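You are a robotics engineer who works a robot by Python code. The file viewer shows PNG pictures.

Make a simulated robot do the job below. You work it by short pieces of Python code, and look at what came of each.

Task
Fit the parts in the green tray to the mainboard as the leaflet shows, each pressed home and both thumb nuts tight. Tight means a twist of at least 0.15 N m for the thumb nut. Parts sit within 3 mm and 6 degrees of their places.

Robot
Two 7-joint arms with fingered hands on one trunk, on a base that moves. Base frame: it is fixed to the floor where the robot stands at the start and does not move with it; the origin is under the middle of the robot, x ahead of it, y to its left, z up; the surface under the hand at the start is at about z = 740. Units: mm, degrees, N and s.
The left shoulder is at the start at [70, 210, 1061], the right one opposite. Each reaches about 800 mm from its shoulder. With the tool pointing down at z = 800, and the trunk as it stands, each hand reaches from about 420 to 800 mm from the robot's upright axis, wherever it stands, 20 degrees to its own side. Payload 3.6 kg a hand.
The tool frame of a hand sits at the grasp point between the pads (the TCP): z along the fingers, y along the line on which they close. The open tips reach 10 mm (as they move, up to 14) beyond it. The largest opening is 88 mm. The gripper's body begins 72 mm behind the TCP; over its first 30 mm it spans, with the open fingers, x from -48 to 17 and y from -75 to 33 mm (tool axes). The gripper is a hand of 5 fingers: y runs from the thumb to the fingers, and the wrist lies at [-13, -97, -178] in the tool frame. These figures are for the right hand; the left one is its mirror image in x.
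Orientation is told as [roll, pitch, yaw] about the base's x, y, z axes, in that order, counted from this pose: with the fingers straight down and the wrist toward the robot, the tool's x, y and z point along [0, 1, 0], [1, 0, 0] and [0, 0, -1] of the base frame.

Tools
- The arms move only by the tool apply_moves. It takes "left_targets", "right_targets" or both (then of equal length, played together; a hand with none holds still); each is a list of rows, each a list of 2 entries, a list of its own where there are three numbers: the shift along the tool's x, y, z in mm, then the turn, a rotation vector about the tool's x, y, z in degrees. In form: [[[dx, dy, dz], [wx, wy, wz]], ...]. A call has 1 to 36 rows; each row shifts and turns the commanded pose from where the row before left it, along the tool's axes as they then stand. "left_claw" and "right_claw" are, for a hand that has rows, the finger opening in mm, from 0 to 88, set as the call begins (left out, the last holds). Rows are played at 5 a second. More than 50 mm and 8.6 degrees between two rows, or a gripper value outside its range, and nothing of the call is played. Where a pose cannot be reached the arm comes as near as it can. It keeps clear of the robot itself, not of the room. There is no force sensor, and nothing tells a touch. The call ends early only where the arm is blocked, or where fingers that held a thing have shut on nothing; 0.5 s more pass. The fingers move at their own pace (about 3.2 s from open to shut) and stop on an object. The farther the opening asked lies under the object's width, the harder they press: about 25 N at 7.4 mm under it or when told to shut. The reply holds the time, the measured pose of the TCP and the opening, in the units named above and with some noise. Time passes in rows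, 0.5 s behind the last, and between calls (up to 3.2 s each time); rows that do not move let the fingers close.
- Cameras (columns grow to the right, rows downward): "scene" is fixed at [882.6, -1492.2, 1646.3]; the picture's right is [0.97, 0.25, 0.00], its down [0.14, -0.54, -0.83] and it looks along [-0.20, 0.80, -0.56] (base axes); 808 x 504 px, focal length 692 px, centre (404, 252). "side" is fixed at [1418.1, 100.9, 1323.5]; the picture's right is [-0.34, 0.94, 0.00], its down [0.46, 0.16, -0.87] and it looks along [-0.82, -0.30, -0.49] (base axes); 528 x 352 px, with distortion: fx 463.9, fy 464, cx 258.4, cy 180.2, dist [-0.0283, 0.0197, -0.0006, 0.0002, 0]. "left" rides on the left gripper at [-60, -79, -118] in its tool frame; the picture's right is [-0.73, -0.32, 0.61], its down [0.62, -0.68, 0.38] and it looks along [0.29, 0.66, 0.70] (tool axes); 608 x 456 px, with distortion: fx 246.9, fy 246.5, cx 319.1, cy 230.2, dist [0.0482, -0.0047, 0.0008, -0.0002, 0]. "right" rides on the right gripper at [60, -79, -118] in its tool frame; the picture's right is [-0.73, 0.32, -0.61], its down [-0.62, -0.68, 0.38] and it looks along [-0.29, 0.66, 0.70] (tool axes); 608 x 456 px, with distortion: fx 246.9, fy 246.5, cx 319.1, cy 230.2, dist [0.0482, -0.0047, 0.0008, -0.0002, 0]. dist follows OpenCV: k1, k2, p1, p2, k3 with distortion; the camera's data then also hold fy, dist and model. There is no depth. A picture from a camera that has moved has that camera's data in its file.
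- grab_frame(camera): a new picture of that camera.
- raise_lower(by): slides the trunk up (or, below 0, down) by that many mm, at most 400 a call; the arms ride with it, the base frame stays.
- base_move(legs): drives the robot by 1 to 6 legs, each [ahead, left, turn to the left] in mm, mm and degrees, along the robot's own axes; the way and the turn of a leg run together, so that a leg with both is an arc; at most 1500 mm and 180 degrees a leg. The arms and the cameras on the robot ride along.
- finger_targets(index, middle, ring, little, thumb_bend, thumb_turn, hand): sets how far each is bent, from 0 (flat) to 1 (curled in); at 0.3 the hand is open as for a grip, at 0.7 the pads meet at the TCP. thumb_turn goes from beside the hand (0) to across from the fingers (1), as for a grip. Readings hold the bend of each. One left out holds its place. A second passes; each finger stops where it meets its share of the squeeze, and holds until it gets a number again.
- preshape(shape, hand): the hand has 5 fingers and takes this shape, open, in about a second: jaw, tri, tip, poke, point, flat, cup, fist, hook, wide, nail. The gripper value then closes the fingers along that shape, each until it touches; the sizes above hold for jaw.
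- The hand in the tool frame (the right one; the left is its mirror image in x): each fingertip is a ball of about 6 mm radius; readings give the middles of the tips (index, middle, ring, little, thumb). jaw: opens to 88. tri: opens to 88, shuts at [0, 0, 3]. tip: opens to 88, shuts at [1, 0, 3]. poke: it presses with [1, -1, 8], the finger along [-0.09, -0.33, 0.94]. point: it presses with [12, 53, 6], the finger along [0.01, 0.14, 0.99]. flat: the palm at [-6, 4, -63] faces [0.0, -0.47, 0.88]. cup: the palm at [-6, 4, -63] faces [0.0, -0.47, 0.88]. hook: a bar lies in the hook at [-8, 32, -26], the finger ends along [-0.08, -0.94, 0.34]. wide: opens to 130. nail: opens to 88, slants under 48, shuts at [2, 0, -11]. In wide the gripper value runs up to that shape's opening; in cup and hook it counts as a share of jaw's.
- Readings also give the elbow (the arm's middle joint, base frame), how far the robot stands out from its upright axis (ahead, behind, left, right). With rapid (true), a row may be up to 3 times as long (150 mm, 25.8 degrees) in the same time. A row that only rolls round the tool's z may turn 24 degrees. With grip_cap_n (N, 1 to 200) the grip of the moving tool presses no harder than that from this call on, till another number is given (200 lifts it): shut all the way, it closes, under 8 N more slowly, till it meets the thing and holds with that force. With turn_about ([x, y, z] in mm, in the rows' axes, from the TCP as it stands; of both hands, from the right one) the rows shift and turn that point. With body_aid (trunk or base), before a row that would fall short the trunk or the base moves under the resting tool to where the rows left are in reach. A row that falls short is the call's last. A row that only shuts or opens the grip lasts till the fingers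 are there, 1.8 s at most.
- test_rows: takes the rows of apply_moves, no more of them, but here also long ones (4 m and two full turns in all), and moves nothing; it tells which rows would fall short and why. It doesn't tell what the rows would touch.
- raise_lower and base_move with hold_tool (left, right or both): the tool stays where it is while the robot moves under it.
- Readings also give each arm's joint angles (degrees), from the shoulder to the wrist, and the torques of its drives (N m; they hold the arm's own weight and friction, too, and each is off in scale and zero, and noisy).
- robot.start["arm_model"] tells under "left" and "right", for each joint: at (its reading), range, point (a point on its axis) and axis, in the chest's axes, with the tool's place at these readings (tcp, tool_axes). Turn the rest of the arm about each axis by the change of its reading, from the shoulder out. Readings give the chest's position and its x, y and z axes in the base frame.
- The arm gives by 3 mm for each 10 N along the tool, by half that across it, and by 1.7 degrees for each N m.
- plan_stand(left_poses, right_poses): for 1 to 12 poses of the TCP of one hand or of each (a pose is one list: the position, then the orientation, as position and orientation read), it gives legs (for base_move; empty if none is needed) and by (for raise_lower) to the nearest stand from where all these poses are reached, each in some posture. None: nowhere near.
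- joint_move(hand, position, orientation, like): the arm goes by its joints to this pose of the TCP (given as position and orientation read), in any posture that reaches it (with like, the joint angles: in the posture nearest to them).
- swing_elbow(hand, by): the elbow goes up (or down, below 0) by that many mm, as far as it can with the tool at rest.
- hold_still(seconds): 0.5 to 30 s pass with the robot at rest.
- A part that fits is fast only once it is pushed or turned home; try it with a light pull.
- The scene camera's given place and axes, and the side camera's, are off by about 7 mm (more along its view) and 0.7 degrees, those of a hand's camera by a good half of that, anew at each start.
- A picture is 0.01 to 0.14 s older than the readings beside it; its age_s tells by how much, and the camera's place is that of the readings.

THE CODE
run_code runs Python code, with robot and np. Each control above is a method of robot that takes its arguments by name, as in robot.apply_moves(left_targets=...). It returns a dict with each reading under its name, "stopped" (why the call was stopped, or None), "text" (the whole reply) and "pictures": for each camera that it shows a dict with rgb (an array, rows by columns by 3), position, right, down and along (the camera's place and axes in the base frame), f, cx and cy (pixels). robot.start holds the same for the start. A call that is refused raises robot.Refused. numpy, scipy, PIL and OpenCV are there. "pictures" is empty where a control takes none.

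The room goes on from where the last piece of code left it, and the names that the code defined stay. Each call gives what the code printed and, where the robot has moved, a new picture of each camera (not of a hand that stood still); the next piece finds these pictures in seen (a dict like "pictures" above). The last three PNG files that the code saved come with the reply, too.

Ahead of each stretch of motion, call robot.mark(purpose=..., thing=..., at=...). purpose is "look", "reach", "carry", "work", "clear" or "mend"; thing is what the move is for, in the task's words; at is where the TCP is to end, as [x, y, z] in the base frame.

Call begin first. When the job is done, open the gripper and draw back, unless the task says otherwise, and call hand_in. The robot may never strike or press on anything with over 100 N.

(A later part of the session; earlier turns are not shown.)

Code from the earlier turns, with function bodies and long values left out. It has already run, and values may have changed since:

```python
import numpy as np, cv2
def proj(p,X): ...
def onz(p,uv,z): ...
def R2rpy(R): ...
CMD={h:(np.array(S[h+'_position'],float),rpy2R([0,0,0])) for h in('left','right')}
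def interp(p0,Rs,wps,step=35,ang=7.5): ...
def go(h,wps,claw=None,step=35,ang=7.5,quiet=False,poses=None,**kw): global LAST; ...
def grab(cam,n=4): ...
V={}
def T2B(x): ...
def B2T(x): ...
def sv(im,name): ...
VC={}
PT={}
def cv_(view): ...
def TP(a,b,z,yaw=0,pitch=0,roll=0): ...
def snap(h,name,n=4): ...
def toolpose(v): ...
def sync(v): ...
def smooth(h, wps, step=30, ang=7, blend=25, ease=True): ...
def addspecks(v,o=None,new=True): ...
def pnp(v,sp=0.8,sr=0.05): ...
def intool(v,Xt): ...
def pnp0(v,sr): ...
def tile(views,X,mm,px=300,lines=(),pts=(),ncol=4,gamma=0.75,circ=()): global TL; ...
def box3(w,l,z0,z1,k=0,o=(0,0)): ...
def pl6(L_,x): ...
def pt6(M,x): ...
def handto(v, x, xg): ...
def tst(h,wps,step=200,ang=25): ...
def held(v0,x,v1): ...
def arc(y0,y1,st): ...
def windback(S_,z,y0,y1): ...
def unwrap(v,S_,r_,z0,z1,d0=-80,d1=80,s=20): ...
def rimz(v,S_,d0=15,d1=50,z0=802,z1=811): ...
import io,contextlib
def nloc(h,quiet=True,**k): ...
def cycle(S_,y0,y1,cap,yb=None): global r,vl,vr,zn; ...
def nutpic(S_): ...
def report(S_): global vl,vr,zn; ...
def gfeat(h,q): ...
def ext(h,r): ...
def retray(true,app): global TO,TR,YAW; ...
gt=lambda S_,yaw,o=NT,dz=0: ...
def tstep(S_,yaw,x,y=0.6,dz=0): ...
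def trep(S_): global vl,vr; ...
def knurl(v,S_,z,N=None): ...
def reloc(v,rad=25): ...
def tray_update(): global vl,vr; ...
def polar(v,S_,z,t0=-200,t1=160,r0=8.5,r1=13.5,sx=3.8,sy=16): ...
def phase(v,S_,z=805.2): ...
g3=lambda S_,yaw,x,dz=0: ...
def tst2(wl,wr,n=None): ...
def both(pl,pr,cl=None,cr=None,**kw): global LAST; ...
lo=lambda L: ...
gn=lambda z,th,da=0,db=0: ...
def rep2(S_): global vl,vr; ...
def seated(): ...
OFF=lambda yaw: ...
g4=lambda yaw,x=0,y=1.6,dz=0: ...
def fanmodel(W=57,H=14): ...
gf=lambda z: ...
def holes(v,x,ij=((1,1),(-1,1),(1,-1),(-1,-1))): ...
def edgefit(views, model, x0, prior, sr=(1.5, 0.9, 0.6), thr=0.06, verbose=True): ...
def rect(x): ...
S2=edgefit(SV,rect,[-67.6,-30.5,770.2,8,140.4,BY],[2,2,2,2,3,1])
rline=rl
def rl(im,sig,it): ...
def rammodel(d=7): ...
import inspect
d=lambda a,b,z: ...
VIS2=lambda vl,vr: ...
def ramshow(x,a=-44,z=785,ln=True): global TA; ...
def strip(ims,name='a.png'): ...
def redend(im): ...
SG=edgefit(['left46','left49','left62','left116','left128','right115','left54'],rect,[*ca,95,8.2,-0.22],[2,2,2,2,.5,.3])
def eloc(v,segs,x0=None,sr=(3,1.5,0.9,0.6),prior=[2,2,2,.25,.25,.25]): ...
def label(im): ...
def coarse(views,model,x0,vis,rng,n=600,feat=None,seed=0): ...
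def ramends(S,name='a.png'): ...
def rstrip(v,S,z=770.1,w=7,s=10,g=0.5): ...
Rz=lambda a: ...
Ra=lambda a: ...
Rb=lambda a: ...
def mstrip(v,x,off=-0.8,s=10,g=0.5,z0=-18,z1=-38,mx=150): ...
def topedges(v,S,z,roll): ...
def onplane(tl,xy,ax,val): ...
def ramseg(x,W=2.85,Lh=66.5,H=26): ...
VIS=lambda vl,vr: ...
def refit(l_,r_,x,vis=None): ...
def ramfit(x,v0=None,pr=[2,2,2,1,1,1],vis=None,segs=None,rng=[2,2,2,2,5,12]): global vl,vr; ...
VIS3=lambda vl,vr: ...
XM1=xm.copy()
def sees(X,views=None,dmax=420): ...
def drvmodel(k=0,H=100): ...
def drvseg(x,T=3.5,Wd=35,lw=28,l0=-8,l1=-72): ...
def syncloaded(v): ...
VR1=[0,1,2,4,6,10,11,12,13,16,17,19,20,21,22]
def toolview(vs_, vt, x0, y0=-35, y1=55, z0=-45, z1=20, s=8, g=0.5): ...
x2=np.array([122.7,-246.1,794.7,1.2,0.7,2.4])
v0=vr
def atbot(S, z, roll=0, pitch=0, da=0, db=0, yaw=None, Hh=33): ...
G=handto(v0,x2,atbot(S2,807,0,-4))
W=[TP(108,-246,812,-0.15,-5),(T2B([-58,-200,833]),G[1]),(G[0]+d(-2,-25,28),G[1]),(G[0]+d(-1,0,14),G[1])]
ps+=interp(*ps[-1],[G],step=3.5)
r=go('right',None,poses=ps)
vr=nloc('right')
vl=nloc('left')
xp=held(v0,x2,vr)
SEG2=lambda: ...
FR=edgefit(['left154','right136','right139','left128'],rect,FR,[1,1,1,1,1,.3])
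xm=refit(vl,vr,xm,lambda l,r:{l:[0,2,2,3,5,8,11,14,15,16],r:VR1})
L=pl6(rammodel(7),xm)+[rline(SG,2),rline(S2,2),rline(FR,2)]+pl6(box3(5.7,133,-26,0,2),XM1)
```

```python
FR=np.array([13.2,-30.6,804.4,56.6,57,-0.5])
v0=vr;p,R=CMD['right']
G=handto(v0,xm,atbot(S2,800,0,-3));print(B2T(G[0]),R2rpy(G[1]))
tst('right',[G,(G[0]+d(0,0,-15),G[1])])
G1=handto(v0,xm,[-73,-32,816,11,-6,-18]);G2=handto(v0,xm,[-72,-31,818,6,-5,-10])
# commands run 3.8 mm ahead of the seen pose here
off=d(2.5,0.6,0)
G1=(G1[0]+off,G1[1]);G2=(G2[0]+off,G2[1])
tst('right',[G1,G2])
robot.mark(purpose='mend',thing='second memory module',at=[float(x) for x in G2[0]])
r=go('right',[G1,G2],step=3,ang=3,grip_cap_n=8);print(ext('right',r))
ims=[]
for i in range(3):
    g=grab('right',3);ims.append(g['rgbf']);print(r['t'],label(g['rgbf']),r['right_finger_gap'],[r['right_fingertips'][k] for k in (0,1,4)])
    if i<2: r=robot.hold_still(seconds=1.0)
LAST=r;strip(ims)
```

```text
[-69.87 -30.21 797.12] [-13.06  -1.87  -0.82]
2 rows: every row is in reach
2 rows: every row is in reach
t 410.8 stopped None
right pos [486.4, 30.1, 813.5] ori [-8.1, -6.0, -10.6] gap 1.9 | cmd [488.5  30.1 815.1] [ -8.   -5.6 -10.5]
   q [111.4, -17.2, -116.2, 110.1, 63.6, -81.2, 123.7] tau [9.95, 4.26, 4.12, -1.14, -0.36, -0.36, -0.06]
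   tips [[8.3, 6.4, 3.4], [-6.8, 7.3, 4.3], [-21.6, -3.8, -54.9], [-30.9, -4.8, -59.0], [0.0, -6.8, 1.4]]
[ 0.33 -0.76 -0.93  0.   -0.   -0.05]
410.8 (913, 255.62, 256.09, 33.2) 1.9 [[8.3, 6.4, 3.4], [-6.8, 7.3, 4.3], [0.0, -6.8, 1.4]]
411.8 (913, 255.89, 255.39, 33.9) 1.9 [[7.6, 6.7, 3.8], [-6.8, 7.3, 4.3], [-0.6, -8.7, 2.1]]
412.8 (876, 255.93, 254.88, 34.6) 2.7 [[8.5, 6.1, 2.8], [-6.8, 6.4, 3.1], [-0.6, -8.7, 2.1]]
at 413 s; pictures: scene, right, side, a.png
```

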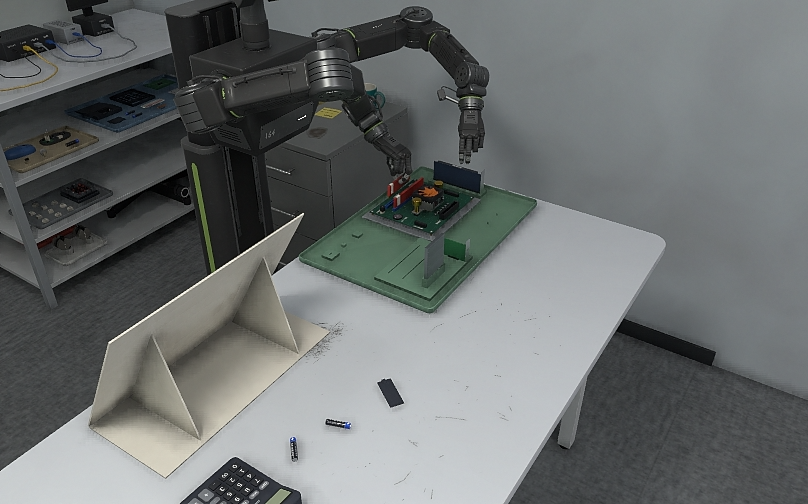

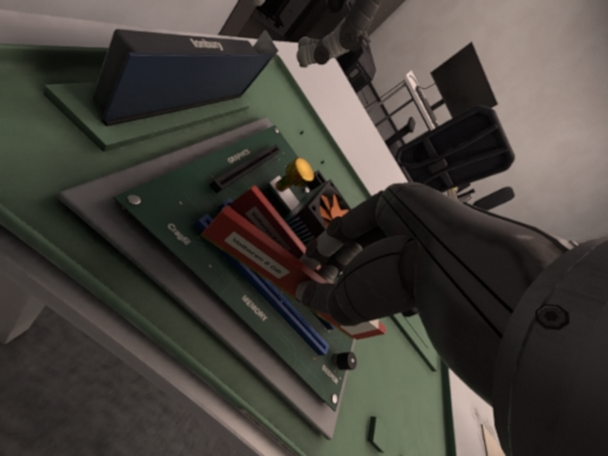

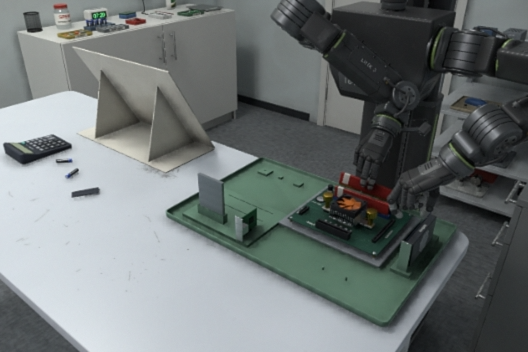

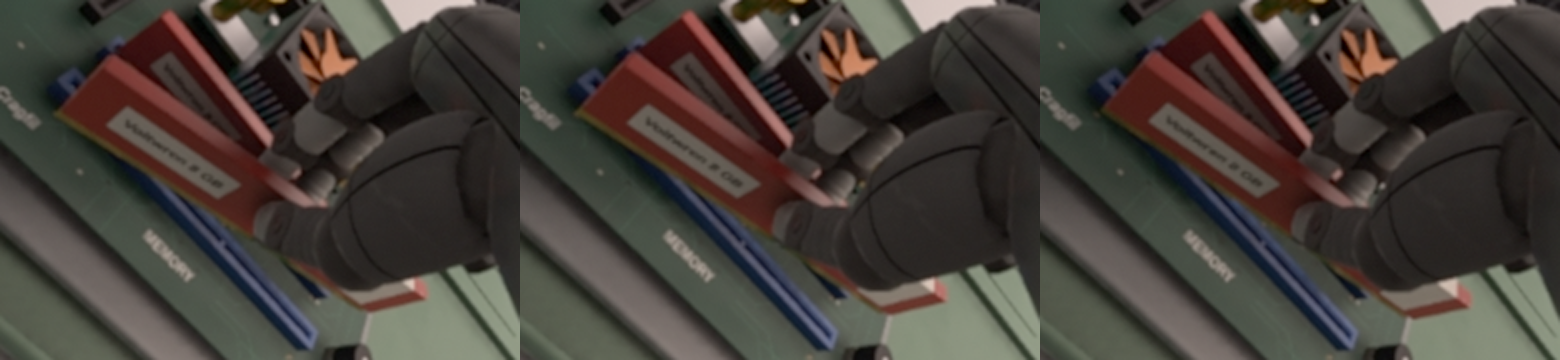

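```python
BRD=edgefit(['left128','left154','right121','right136','left49','left92','right76'],lambda x:[rect(x)[k] for k in range(4)],[0,0,0,1,1,0],[1]*6,verbose=False) if False else None
def SEG3():
    L=rect(SG)+[(pt6([-4.12,30,0],[*S2[:3],0,0,S2[5]]),pt6([-4.12,-69.9,0],[*S2[:3],0,0,S2[5]])),(pt6([-4.12,-69.9,0],[*S2[:3],0,0,S2[5]]),pt6([4.12,-69.9,0],[*S2[:3],0,0,S2[5]]))]
    return L
print({k:np.round(v,1).tolist() for k,v in PT.items() if not k.startswith('s')} if len(PT)<400 else list(PT)[:60])
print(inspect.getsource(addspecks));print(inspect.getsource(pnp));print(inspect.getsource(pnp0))
```

```text
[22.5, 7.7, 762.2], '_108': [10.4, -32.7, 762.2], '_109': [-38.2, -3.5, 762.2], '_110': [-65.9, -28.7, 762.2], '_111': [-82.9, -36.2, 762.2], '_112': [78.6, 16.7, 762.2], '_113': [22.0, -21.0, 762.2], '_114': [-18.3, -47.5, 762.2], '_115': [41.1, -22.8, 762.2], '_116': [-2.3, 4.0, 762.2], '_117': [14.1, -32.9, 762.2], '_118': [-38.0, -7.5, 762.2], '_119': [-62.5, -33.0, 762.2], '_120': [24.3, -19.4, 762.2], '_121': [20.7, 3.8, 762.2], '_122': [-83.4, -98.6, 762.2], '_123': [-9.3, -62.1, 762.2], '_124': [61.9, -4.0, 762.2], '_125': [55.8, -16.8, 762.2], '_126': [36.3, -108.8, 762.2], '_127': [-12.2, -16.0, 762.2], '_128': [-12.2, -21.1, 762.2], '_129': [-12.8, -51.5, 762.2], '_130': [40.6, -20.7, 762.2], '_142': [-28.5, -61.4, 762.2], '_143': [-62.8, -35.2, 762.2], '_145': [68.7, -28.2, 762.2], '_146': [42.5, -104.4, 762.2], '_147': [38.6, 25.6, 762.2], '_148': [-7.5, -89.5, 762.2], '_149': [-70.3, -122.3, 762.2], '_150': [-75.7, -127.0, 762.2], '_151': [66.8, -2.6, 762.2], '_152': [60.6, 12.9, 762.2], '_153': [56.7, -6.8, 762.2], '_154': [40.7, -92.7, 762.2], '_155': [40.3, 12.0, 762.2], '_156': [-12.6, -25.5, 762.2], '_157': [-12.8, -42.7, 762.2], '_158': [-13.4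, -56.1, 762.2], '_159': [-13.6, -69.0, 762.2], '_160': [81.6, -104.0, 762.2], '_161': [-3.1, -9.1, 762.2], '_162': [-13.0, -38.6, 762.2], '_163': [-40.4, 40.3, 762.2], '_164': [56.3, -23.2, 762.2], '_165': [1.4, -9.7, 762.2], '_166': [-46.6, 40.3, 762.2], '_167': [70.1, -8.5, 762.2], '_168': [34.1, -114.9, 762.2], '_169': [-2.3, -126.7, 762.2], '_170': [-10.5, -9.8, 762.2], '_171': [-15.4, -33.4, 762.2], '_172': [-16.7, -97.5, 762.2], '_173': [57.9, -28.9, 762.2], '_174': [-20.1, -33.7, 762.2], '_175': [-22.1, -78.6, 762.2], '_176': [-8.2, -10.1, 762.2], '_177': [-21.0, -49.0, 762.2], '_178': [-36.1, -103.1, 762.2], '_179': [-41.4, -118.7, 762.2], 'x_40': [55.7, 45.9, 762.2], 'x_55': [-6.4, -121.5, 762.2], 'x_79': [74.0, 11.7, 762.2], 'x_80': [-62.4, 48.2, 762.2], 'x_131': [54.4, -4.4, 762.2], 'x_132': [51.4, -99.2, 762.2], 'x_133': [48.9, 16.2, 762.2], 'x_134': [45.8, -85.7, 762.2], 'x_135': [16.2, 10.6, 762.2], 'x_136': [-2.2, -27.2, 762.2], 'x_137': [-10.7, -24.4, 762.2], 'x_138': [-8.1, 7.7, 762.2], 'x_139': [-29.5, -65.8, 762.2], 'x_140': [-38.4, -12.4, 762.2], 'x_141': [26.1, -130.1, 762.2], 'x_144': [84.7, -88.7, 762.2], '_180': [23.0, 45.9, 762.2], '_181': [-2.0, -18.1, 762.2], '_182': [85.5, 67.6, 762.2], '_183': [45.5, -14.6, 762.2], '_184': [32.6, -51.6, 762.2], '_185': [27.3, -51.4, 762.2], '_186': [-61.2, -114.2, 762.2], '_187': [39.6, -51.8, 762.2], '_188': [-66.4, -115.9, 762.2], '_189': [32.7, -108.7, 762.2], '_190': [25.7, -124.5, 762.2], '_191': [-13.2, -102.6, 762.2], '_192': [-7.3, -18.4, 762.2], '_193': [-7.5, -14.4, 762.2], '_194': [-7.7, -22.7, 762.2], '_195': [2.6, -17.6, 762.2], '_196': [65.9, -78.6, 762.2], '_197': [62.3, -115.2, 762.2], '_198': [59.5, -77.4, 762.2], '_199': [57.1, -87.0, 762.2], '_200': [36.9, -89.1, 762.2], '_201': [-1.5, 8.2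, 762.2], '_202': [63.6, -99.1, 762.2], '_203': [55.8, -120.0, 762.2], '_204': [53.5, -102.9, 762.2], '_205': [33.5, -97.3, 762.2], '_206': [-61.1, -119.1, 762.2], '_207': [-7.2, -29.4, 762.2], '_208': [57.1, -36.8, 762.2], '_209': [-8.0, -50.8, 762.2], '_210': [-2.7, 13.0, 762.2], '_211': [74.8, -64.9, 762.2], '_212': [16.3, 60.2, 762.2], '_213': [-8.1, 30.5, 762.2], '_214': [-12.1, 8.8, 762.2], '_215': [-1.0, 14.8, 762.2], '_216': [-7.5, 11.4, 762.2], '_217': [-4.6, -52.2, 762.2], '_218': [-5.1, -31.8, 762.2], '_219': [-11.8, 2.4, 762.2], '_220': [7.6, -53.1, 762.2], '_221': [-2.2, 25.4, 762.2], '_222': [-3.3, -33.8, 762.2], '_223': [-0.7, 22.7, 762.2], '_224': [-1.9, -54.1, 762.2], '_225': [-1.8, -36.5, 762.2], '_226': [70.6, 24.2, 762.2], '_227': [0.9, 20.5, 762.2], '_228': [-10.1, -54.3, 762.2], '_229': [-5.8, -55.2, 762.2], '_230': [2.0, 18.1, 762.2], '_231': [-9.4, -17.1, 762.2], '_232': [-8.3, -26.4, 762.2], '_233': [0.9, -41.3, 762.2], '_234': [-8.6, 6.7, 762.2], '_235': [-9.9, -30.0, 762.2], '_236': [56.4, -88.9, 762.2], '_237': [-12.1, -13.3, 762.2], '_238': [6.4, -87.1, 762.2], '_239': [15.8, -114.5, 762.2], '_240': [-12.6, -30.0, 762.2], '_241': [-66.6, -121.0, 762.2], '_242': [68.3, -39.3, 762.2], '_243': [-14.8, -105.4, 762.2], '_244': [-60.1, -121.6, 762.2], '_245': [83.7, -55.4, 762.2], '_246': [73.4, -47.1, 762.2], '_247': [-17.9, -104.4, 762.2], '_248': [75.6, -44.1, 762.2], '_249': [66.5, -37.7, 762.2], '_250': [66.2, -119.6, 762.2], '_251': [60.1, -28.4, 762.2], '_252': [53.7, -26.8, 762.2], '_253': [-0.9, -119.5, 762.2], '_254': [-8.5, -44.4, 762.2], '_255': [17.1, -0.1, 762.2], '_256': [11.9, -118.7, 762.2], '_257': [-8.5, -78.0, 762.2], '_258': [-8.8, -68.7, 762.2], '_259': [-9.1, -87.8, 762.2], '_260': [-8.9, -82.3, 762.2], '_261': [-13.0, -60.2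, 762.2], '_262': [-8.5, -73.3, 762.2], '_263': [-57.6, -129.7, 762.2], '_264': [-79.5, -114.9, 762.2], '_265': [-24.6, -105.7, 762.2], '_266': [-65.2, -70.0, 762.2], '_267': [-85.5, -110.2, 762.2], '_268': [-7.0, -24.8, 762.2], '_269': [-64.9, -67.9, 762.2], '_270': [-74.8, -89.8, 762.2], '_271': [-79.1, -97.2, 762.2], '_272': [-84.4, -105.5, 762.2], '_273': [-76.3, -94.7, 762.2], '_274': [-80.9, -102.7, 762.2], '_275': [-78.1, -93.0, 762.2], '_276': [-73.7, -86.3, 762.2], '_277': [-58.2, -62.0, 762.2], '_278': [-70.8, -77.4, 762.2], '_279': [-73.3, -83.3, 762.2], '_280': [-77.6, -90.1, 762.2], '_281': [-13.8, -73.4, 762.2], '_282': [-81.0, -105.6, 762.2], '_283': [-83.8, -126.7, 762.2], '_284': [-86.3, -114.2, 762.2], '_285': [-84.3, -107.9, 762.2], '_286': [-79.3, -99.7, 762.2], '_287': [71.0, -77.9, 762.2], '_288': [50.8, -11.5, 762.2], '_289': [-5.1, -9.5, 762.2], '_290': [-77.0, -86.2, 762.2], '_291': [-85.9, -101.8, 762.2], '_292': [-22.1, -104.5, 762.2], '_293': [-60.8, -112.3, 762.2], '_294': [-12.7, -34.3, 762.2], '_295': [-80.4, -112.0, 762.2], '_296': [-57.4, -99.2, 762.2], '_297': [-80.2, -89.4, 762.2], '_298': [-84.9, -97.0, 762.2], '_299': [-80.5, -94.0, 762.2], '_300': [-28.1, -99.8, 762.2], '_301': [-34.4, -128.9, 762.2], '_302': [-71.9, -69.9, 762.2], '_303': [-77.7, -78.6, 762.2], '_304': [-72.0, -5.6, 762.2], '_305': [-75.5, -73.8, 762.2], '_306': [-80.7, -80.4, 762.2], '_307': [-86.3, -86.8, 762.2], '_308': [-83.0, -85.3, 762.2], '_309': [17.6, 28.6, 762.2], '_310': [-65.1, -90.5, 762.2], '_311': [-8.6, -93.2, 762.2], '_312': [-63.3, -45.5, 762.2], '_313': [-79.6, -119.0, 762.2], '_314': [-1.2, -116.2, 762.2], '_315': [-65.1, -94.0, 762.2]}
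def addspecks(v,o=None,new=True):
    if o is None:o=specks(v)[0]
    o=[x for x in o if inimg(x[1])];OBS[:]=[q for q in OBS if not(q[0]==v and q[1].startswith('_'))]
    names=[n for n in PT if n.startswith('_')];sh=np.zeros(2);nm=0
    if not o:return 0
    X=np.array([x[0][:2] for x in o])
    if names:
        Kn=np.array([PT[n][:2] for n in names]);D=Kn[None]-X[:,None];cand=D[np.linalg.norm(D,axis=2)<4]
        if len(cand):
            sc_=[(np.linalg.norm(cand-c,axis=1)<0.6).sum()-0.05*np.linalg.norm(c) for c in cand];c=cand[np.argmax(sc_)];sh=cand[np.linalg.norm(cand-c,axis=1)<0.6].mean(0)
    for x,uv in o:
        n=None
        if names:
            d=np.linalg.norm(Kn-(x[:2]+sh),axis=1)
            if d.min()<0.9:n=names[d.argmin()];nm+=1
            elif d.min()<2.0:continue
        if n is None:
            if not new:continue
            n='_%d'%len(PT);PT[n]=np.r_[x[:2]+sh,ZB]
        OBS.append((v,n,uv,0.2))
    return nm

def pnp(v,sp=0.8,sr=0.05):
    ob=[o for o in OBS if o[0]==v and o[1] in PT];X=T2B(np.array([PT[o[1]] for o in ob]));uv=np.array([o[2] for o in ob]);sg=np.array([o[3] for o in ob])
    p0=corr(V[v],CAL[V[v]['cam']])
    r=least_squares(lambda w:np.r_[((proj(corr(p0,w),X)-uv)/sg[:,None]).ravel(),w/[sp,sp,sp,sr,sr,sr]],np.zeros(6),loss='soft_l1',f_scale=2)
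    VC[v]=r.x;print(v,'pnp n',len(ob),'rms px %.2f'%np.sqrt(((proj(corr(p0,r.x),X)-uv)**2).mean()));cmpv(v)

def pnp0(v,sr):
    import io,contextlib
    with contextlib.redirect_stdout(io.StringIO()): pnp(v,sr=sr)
at 413 s; pictures: none, as the robot has not moved
```

```python
def onz_(v,uv,z): 
    c=cv_(v);return B2T(onz(c,uv,z)).round(1)
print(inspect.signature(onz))
print(onz_('right115',(54,268),762.2),onz_('right115',(369,441),762.2),onz_('right115',(250,121),762.2))
print(onz_('right115',(79,263),763.5),onz_('right115',(367,428),763.5),onz_('right115',(253,128),763.5))
```

```text
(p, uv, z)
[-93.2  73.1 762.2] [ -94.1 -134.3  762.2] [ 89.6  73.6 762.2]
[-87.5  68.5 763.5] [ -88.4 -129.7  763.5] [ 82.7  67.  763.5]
at 413 s; pictures: none, as the robot has not moved
```

```python
def brdseg(x):
    w,l=x[3]/2,x[4]/2;S=[((-w,l),(-w,0)),((-w,0),(-w,-l)),((-w,l),(0,l)),((0,l),(w,l)),((-w,-l),(-w+25,-l)),((w,l),(w,l-45)),((w,-l),(w,-l+45)),((w,-l),(10,-l))]
    return [tuple(pt6([(*s[0],0),(*s[1],0)],[x[0],x[1],x[2],0,0,x[5]])) for s in S]
vis={'right115':[0,1,2,3,4],'right131':[0,1,2,3,4],'right135':[0,1,2,3,4],'left49':[2,3,5,6],'left128':[0,2,3,5,6],'left92':[5,6,7],'left110':[6,7,1],'left84':[6,7,1,0],'right76':[6,7,4,1],'left46':[0,1,2,6,7]}
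BRD=edgefit2(list(vis),brdseg,[-2.6,-30.6,762.2,182,208,-0.25],[2,2,.01,3,3,.3],vis=vis,sr=(2,1.2,0.8))
def locR(segs,sr=(3,2,1.2,0.8),quiet=True):
    global vr
    vr=nloc('right')
    with contextlib.redirect_stdout(io.StringIO()) as f: eloc(vr,segs[0],x0=VC.get(vr,np.zeros(6)),sr=sr,prior=[2,2,2,.2,.2,.2]);eloc(vr,segs[0]+segs[1],sr=(0.9,0.6),prior=[1,1,1,.15,.15,.15])
    o=f.getvalue().split('\n');print(o[-2],o[-4][-22:]);return vr
SEGS=([brdseg(BRD)[k] for k in(0,1,2,3,4)],SEG3())
def ramfit(x,v0=None,vis=None,rng=[2,2,2,2,4,6]):
    global vl
    vis=vis or VIS;locR(SEGS);vl=nloc('left');print(label(V[vr]['raw']))
    if v0:x=held(v0,x[:6],vr);print('pred',x.round(2))
    x=coarse([vl,vr],ramseg,x[:6],vis(vl,vr),rng);x=refit(vl,vr,x,vis);print('  pcb ends',pt6([[0,66.5,-33],[0,-66.5,-33]],x).round(2).tolist());return x
xm=ramfit(x2,'right142')
L=pl6(rammodel(7),xm)+[rline(SG,2),rline(S2,2),rline(BRD,2)]
sv(tile([vl,vr],[*S2[:2],788],100,px=750,ncol=2,lines=L),'a.png')
ramshow(xm,a=-72,z=795)
sync(vr)
for pt_ in(-3,-6):
    G=handto(vr,xm,atbot(S2,806,0,pt_));print(B2T(G[0]),R2rpy(G[1]))
    tst('right',[G,(G[0]+d(0,0,-10),G[1]),(G[0]+d(0,0,-22),G[1]),(G[0]+d(0,0,-22),Rb(-4)@G[1]),(G[0]+d(0,0,-22),Rb(-8)@G[1])])
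```

```text
edgefit [ -1.46 -30.51 761.67 184.31 210.33  -0.2 ] n 500 med px 0.18
  sd [0.02 0.02 0.04 0.03 0.04 0.01]
few specks 2 | tool [-72.21 -30.73 813.66] cmd- [2.23 0.72 1.46]
right144 tool [-72.96 -30.48 814.68] cmd- [2.97 0.48 0.44] .06] n 113 med px 0.18
left156 pnp n 17 rms px 0.11 | tool [ 36.91 109.53 850.57] cmd- [ 0.69  0.25 -0.53]
(878, 255.97, 254.9, 34.7)
pred [-72.54 -28.89 817.97  -6.84  -0.23  10.19]
coarse -5.11 [-72.91 -29.81 817.55  -6.46  -2.04  10.49]
right144 [-72.22 -29.3  817.65  -6.24   1.16   9.74   2.86  66.49  25.43] red bottom ends [[-83.59, 32.95, 784.58], [-60.93, -97.3, 799.04]]
  pcb ends [[-83.6, 32.18, 777.62], [-60.94, -98.08, 792.08]]
[-69.92 -30.92 802.87] [ -1.58 -10.01 -21.08]
5 rows: right hand would fall short: row 4, 5 (row 4: joint 2, 6 at its end (1 is at the shoulder); short by 1.0 mm and 4.0 degrees; the last pose is in reach with the trunk moved by -200.0 mm; with body_aid the robot looks for a place from which the rows are in reach)
[-71.48 -30.92 802.84] [ -1.45 -13.   -21.11]
5 rows: right hand would fall short: row 1, 2, 3, 4, 5 (row 1: the arm would meet the robot's body; short by 4.0 mm and 4.0 degrees; the last pose is in reach with the trunk moved by -200.0 mm; with body_aid the robot looks for a place from which the rows are in reach)
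at 413 s; pictures: scene, side, a.png, b.png
```

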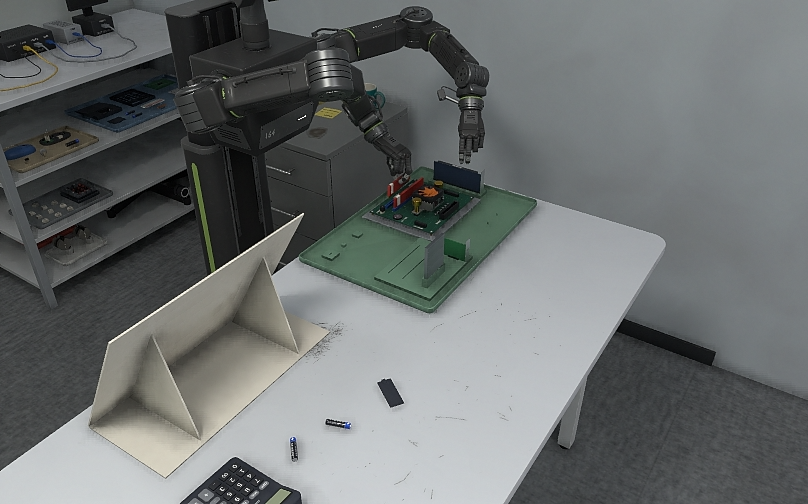

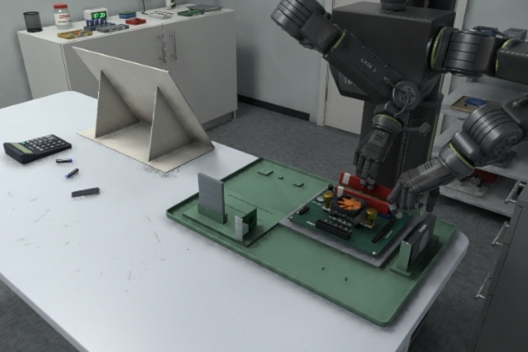

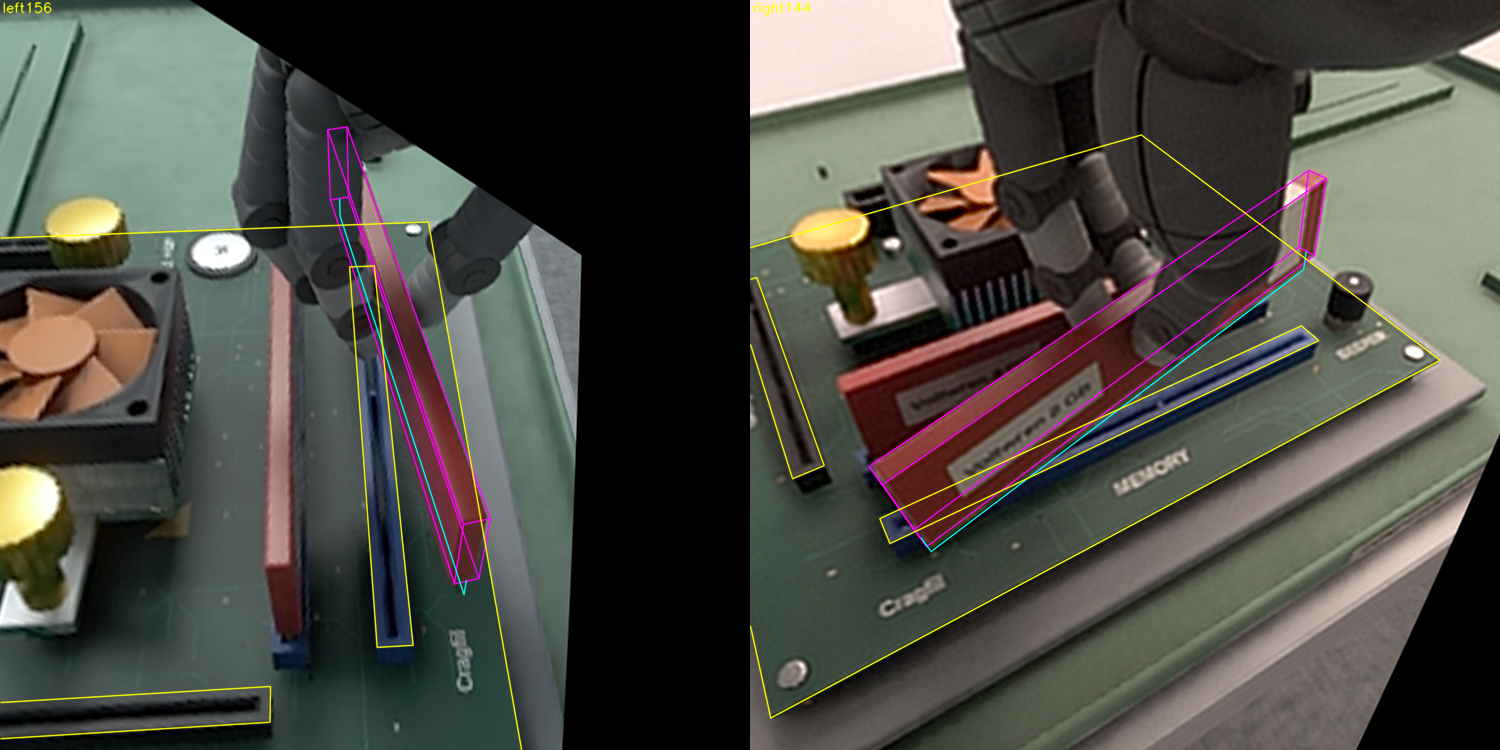

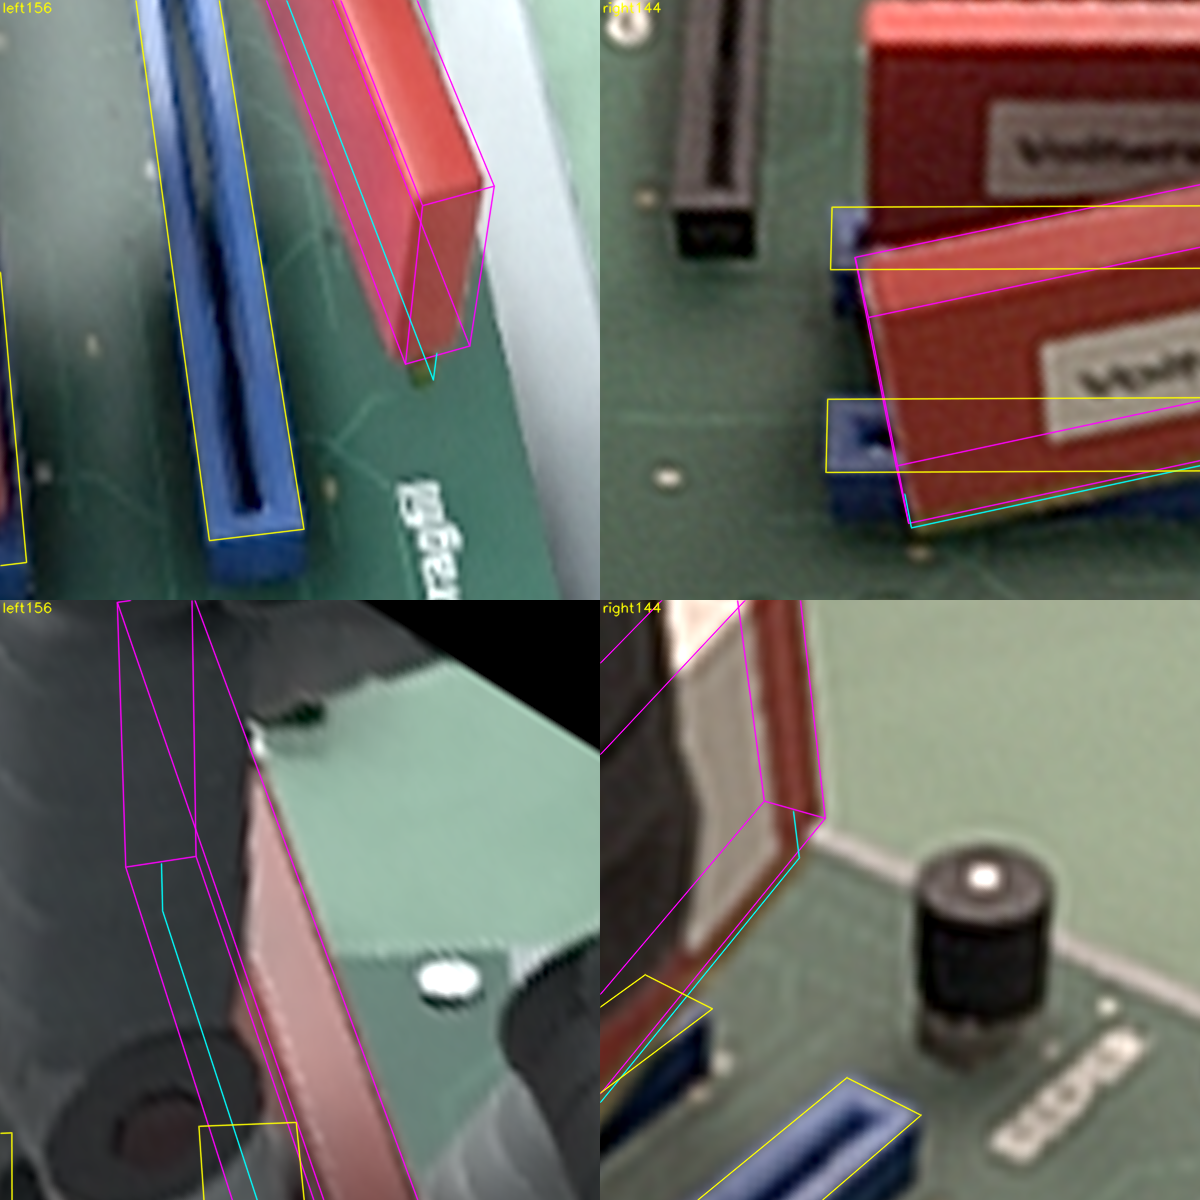

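```python
xm=np.array([-72.0,-29.3,817.5,-6.4,0.3,9.7]);v0=vr
G1=handto(v0,xm,atbot(S2,813,-2.5,-2,yaw=2));G=handto(v0,xm,atbot(S2,806.5,-1.0,-3))
robot.mark(purpose='carry',thing='second memory module',at=[float(x) for x in G[0]])
r=go('right',[G1,G],step=2.5,ang=3);print(ext('right',r))
VIS4=lambda vl,vr:{vl:[0,1,2,2,3,4,5,9,14,15],vr:[1,2,4,6,10,11,13,16,17,19,20,21,22]}
xm=ramfit(xm,v0,vis=VIS4);ramshow(xm,a=-68,z=785)
sv(np.vstack([rstrip(vr,S2),rstrip(vl,S2,xm[2],g=0.8)]),'a.png')
```

```text
t 414.4 stopped None
right pos [489.1, 29.7, 802.2] ori [-2.3, -9.1, -20.7] gap 0.8 | cmd [488.1  29.8 803.5] [ -2.5  -9.2 -20.9]
   q [112.8, -20.8, -119.4, 109.1, 64.7, -81.3, 138.0] tau [9.65, 3.88, 3.52, -1.02, -0.3, -0.42, 0.01]
   tips [[8.5, 6.1, 2.8], [-8.0, 6.0, 3.1], [-21.6, -3.8, -54.9], [-30.9, -4.8, -59.0], [-0.6, -7.9, 3.1]]
[ 0.7  -0.95 -0.38 -0.    0.01  0.05]
few specks 3 | tool [-69.27 -30.25 802.97] cmd- [-0.93 -0.12  0.57]
right145 tool [-69.09 -31.99 802.13] cmd- [-1.11  1.62  1.41] 0.1 ] n 97 med px 0.33
left157 pnp n 16 rms px 0.11 | tool [ 36.96 109.51 850.42] cmd- [ 0.64  0.27 -0.39]
(851, 257.28, 251.89, 38.4)
pred [-68.11 -31.28 805.09  -0.81  -2.92  -0.13]
coarse -7.06 [-69.36 -31.63 805.28   1.5   -4.55  -2.84]
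right145 [-69.31 -31.95 805.24   1.67  -4.23  -2.73   2.86  66.49  26.72] red bottom ends [[-64.34, 35.12, 781.25], [-70.38, -97.69, 777.39]]
  pcb ends [[-63.81, 35.3, 774.27], [-69.86, -97.51, 770.41]]
at 414 s; pictures: scene, right, side, b.png, a.png
```

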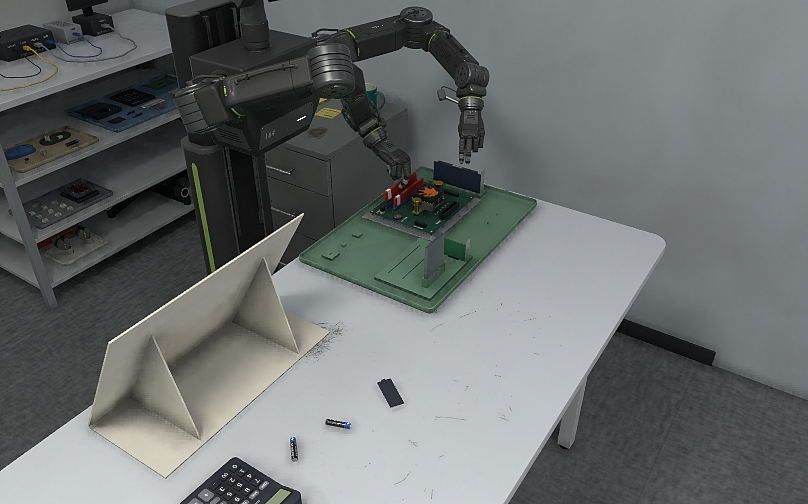

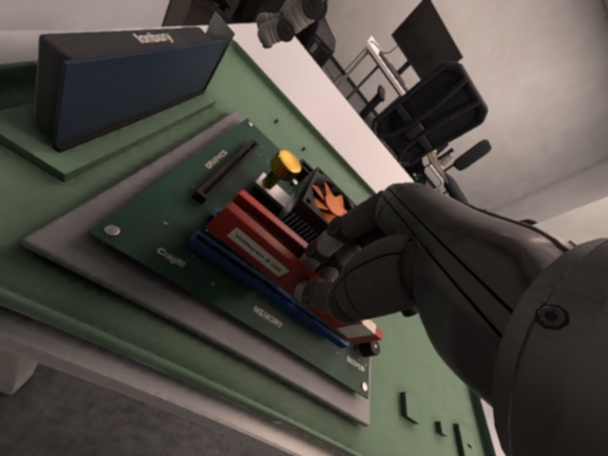

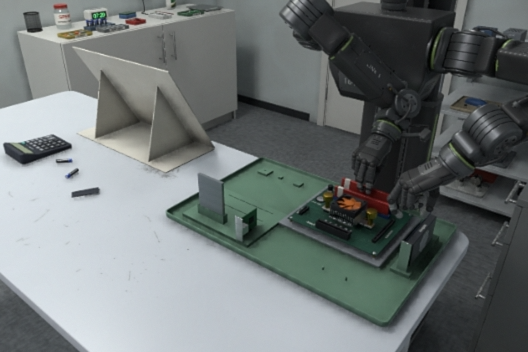

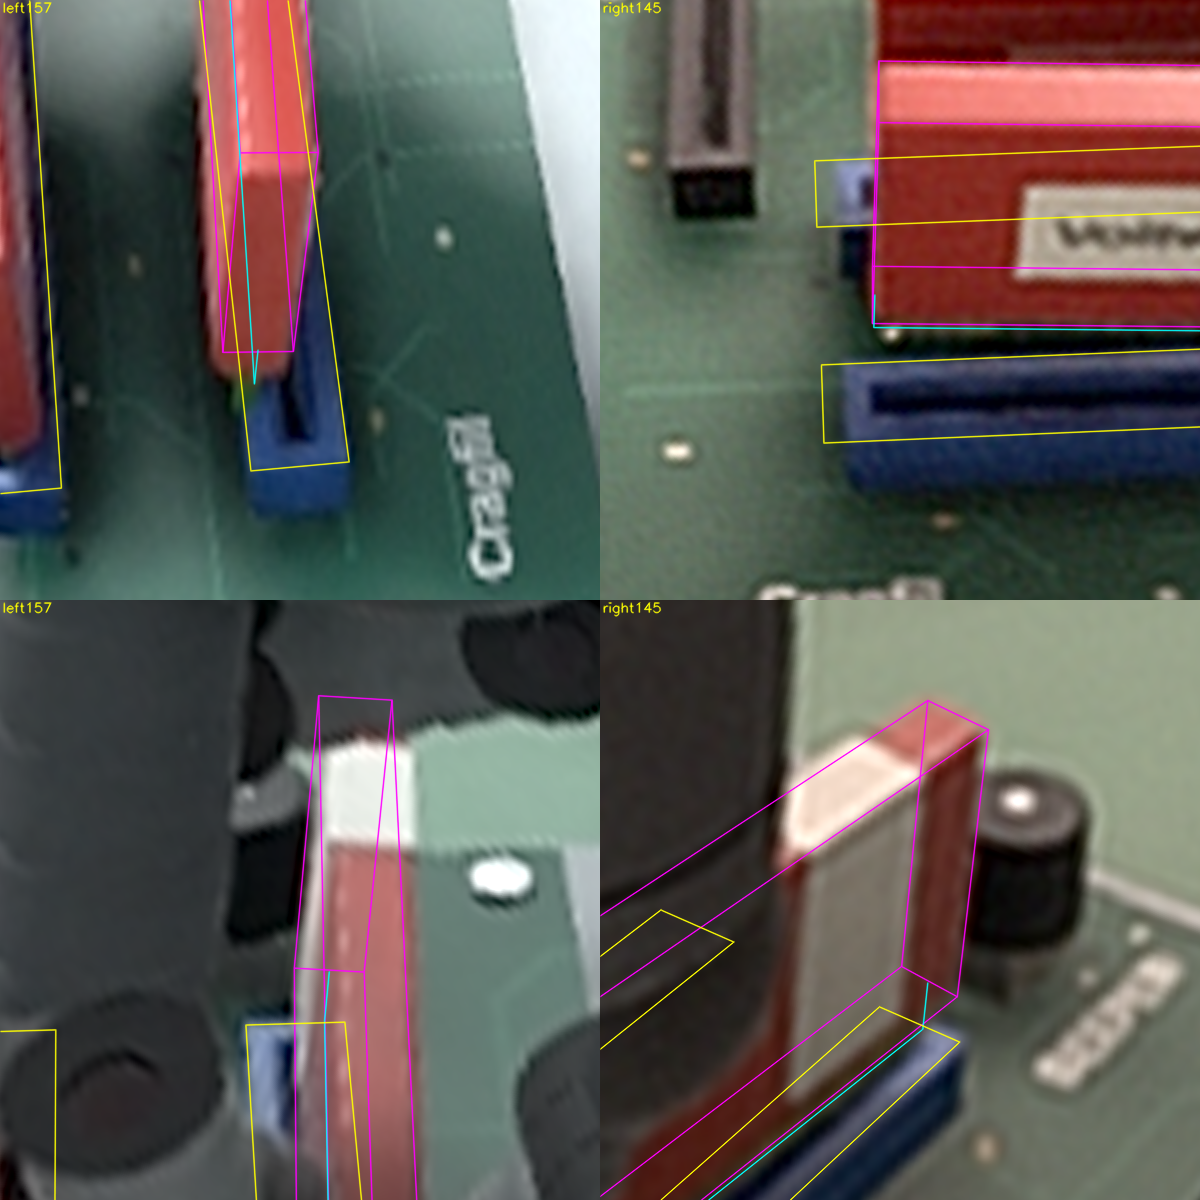

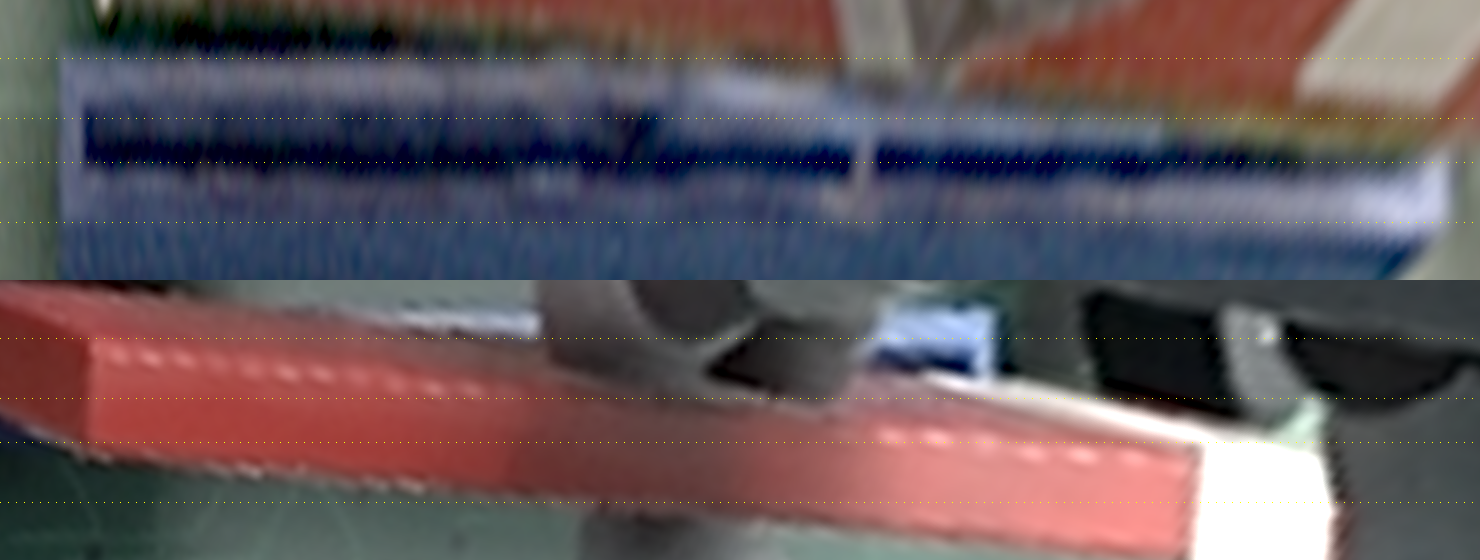

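```python
import re
def bestloc(v,segs,starts):
    out=[]
    for x0,sr in starts:
        with contextlib.redirect_stdout(io.StringIO()) as f: eloc(v,segs,x0=np.array(x0,float),sr=sr,prior=[1.5,1.5,1.5,.2,.2,.2])
        m=re.search(r'n (\d+) med px ([\d.]+)',f.getvalue());out.append((float(m[2])-0.003*int(m[1]),m[0],VC[v].copy(),f.getvalue().split('\n')[-2]))
    o=min(out,key=lambda o:o[0]);VC[v]=o[2];print(o[3],o[1],[q[1] for q in out])
def locR(segs):
    global vr
    pv=VC.get(vr,np.zeros(6)).copy();vr=nloc('right');x=VC.get(vr,np.zeros(6)).copy()
    bestloc(vr,segs[0]+segs[1],[(x,(1.0,0.8,0.6)),(x,(1.8,1.2,0.8,0.6)),(pv,(1.2,0.8,0.6)),(VC['right127'],(1.2,0.8,0.6))]);return vr
SEGS=([brdseg(BRD)[k] for k in(0,1,2,3,4)],rect(SG)+[rect(S2)[0],rect(S2)[3]])
xm=ramfit(np.array([-69.5,-30.5,805.5,1,-5,-3.2]),vis=VIS4);ramshow(xm,a=-68,z=785)
sv(np.vstack([rstrip(vr,S2),rstrip(vl,S2,xm[2],g=0.8)]),'a.png')
```

```text
few specks 2 | tool [-69.27 -30.25 802.97] cmd- [-0.93 -0.12  0.57]
right146 tool [-69.9  -30.16 803.7 ] cmd- [-0.3  -0.21 -0.17] n 109 med px 0.14 ['n 109 med px 0.14', 'n 109 med px 0.14', 'n 105 med px 0.37', 'n 106 med px 0.17']
left158 pnp n 17 rms px 0.17 | tool [ 37.06 109.49 850.39] cmd- [ 0.55  0.29 -0.35]
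(852, 257.22, 251.84, 38.5)
coarse -7.36 [-69.32 -29.9  805.97   0.9   -4.05  -3.19]
right146 [-69.23 -30.15 806.06   1.1   -4.58  -2.83   2.86  66.53  27.4 ] red bottom ends [[-63.96, 36.66, 781.42], [-70.31, -96.16, 778.88]]
  pcb ends [[-63.39, 36.77, 774.45], [-69.74, -96.06, 771.9]]
at 414 s; pictures: b.png, a.png
```

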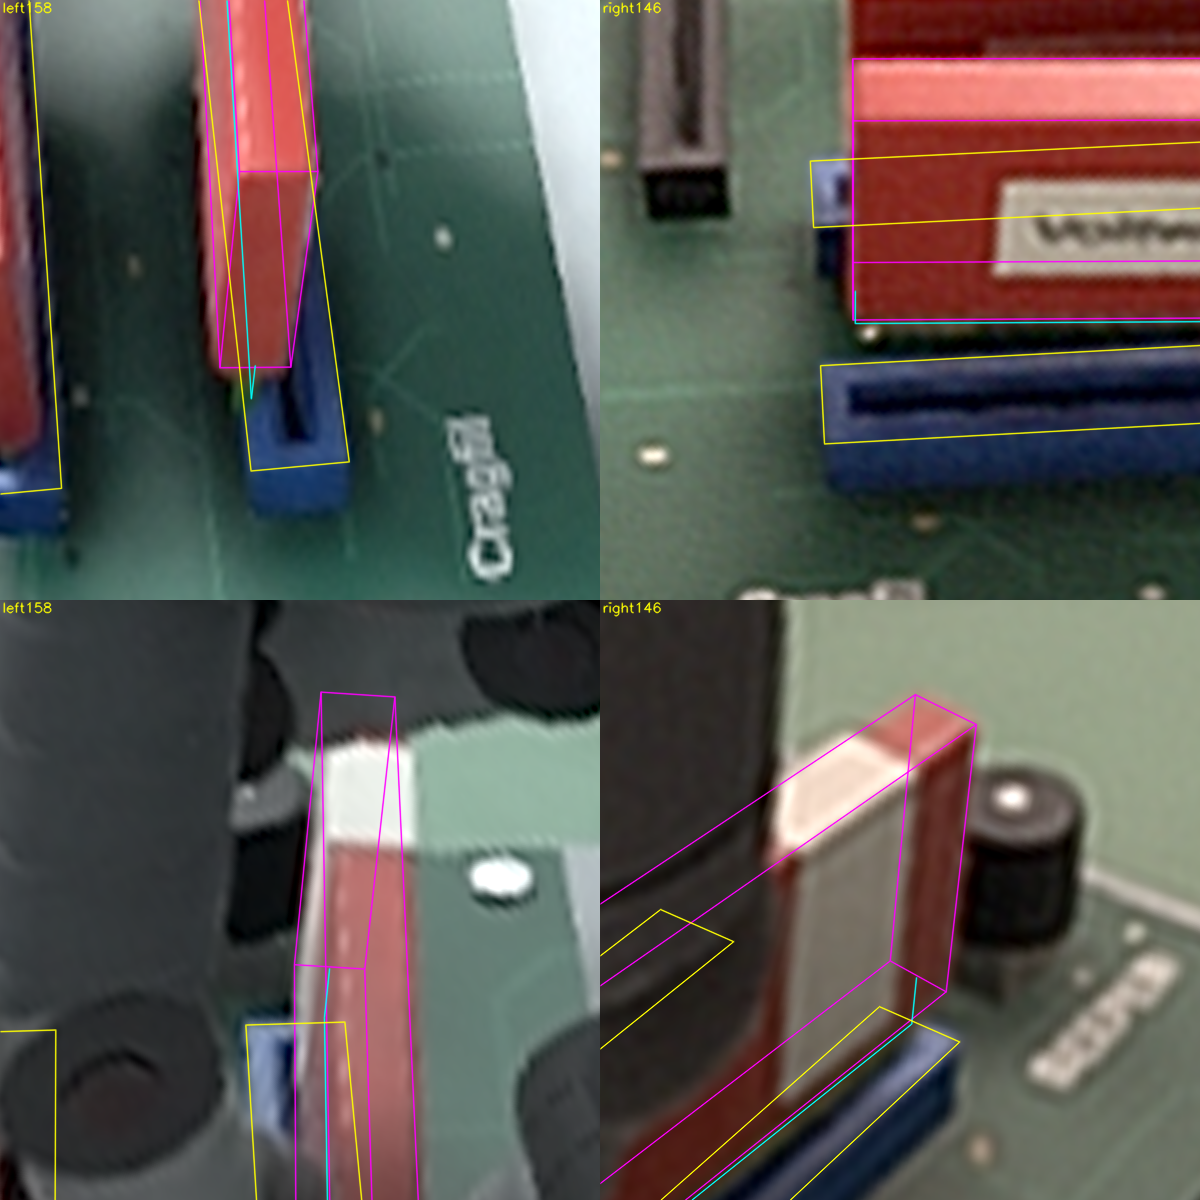

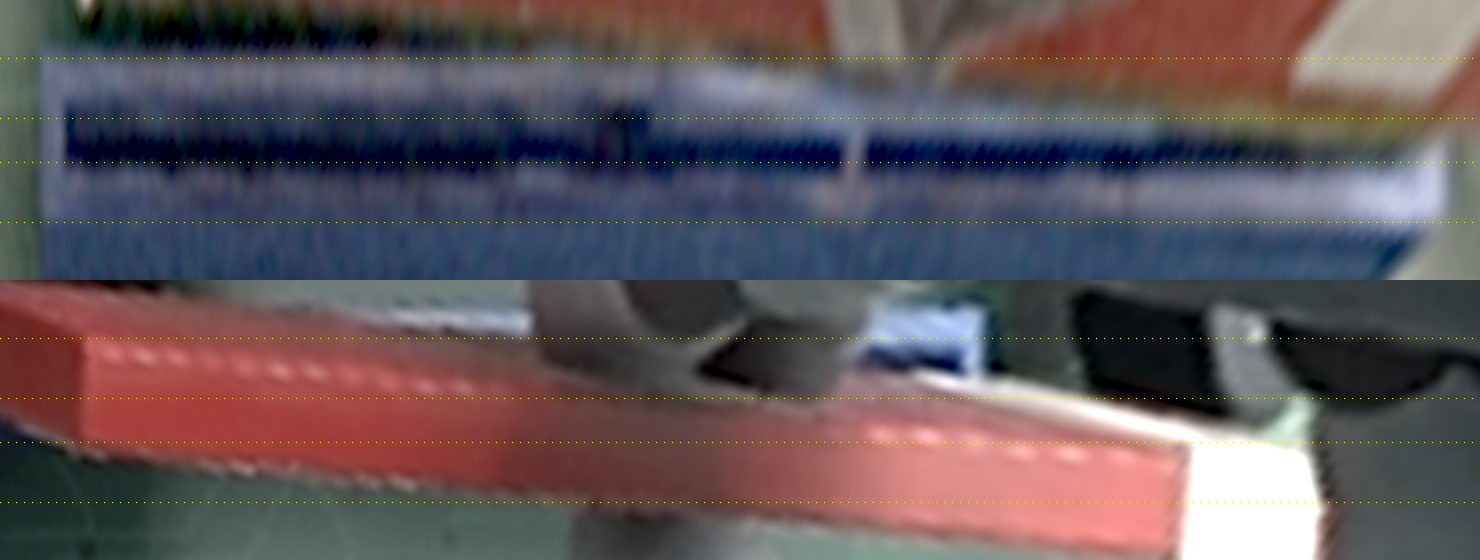

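```python
xm=np.array([-69.2,-30.15,806.0,1.1,-5.6,-2.87]);v0=vr;sync(vr)
G=handto(v0,xm,atbot(S2,805.3,-0.5,-5))
r=go('right',[G,G],step=2,ang=1.5)
xm=ramfit(xm,v0,vis=VIS4,rng=[1.5,1.5,1.5,2,3,4]);ramshow(xm,a=-68,z=785)
sv(np.vstack([rstrip(vr,S2),rstrip(vl,S2,xm[2],g=0.8)]),'a.png');ramends(S2,'c.png')
```

```text
t 415.5 stopped None
right pos [489.0, 29.8, 803.0] ori [-4.0, -8.4, -18.0] gap 2.7 | cmd [487.4  30.4 803. ] [ -3.8  -8.4 -17.8]
   q [112.9, -20.6, -119.5, 109.2, 64.6, -80.3, 135.1] tau [9.54, 4.6, 3.52, -0.96, -0.31, -0.28, -0.06]
   tips [[7.1, 5.9, 2.8], [-8.0, 6.0, 3.1], [-21.6, -3.8, -54.9], [-30.9, -4.8, -59.0], [0.3, -7.7, 2.4]]
few specks 1 | tool [-69.98 -30.04 802.87] cmd- [-1.1   0.    0.14]
right147 tool [-71.31 -30.32 802.43] cmd- [0.23 0.28 0.58] n 114 med px 0.15 ['n 83 med px 0.19', 'n 114 med px 0.16', 'n 114 med px 0.16', 'n 114 med px 0.15']
left159 pnp n 15 rms px 0.11 | tool [ 36.96 109.57 850.49] cmd- [ 0.64  0.22 -0.46]
(871, 258.74, 251.29, 39.6)
pred [-70.59 -30.22 804.72  -0.43  -4.83  -0.26]
coarse -7.15 [-70.9  -30.25 805.22   0.69  -3.36  -0.68]
right147 [-70.77 -30.73 805.22   1.13  -4.11  -0.35   2.84  66.54  26.93] red bottom ends [[-68.58, 36.25, 780.6], [-69.21, -96.72, 777.99]]
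  pcb ends [[-68.08, 36.39, 773.62], [-68.71, -96.59, 771.01]]
at 415 s; pictures: scene, side, b.png, a.png, c.png
```

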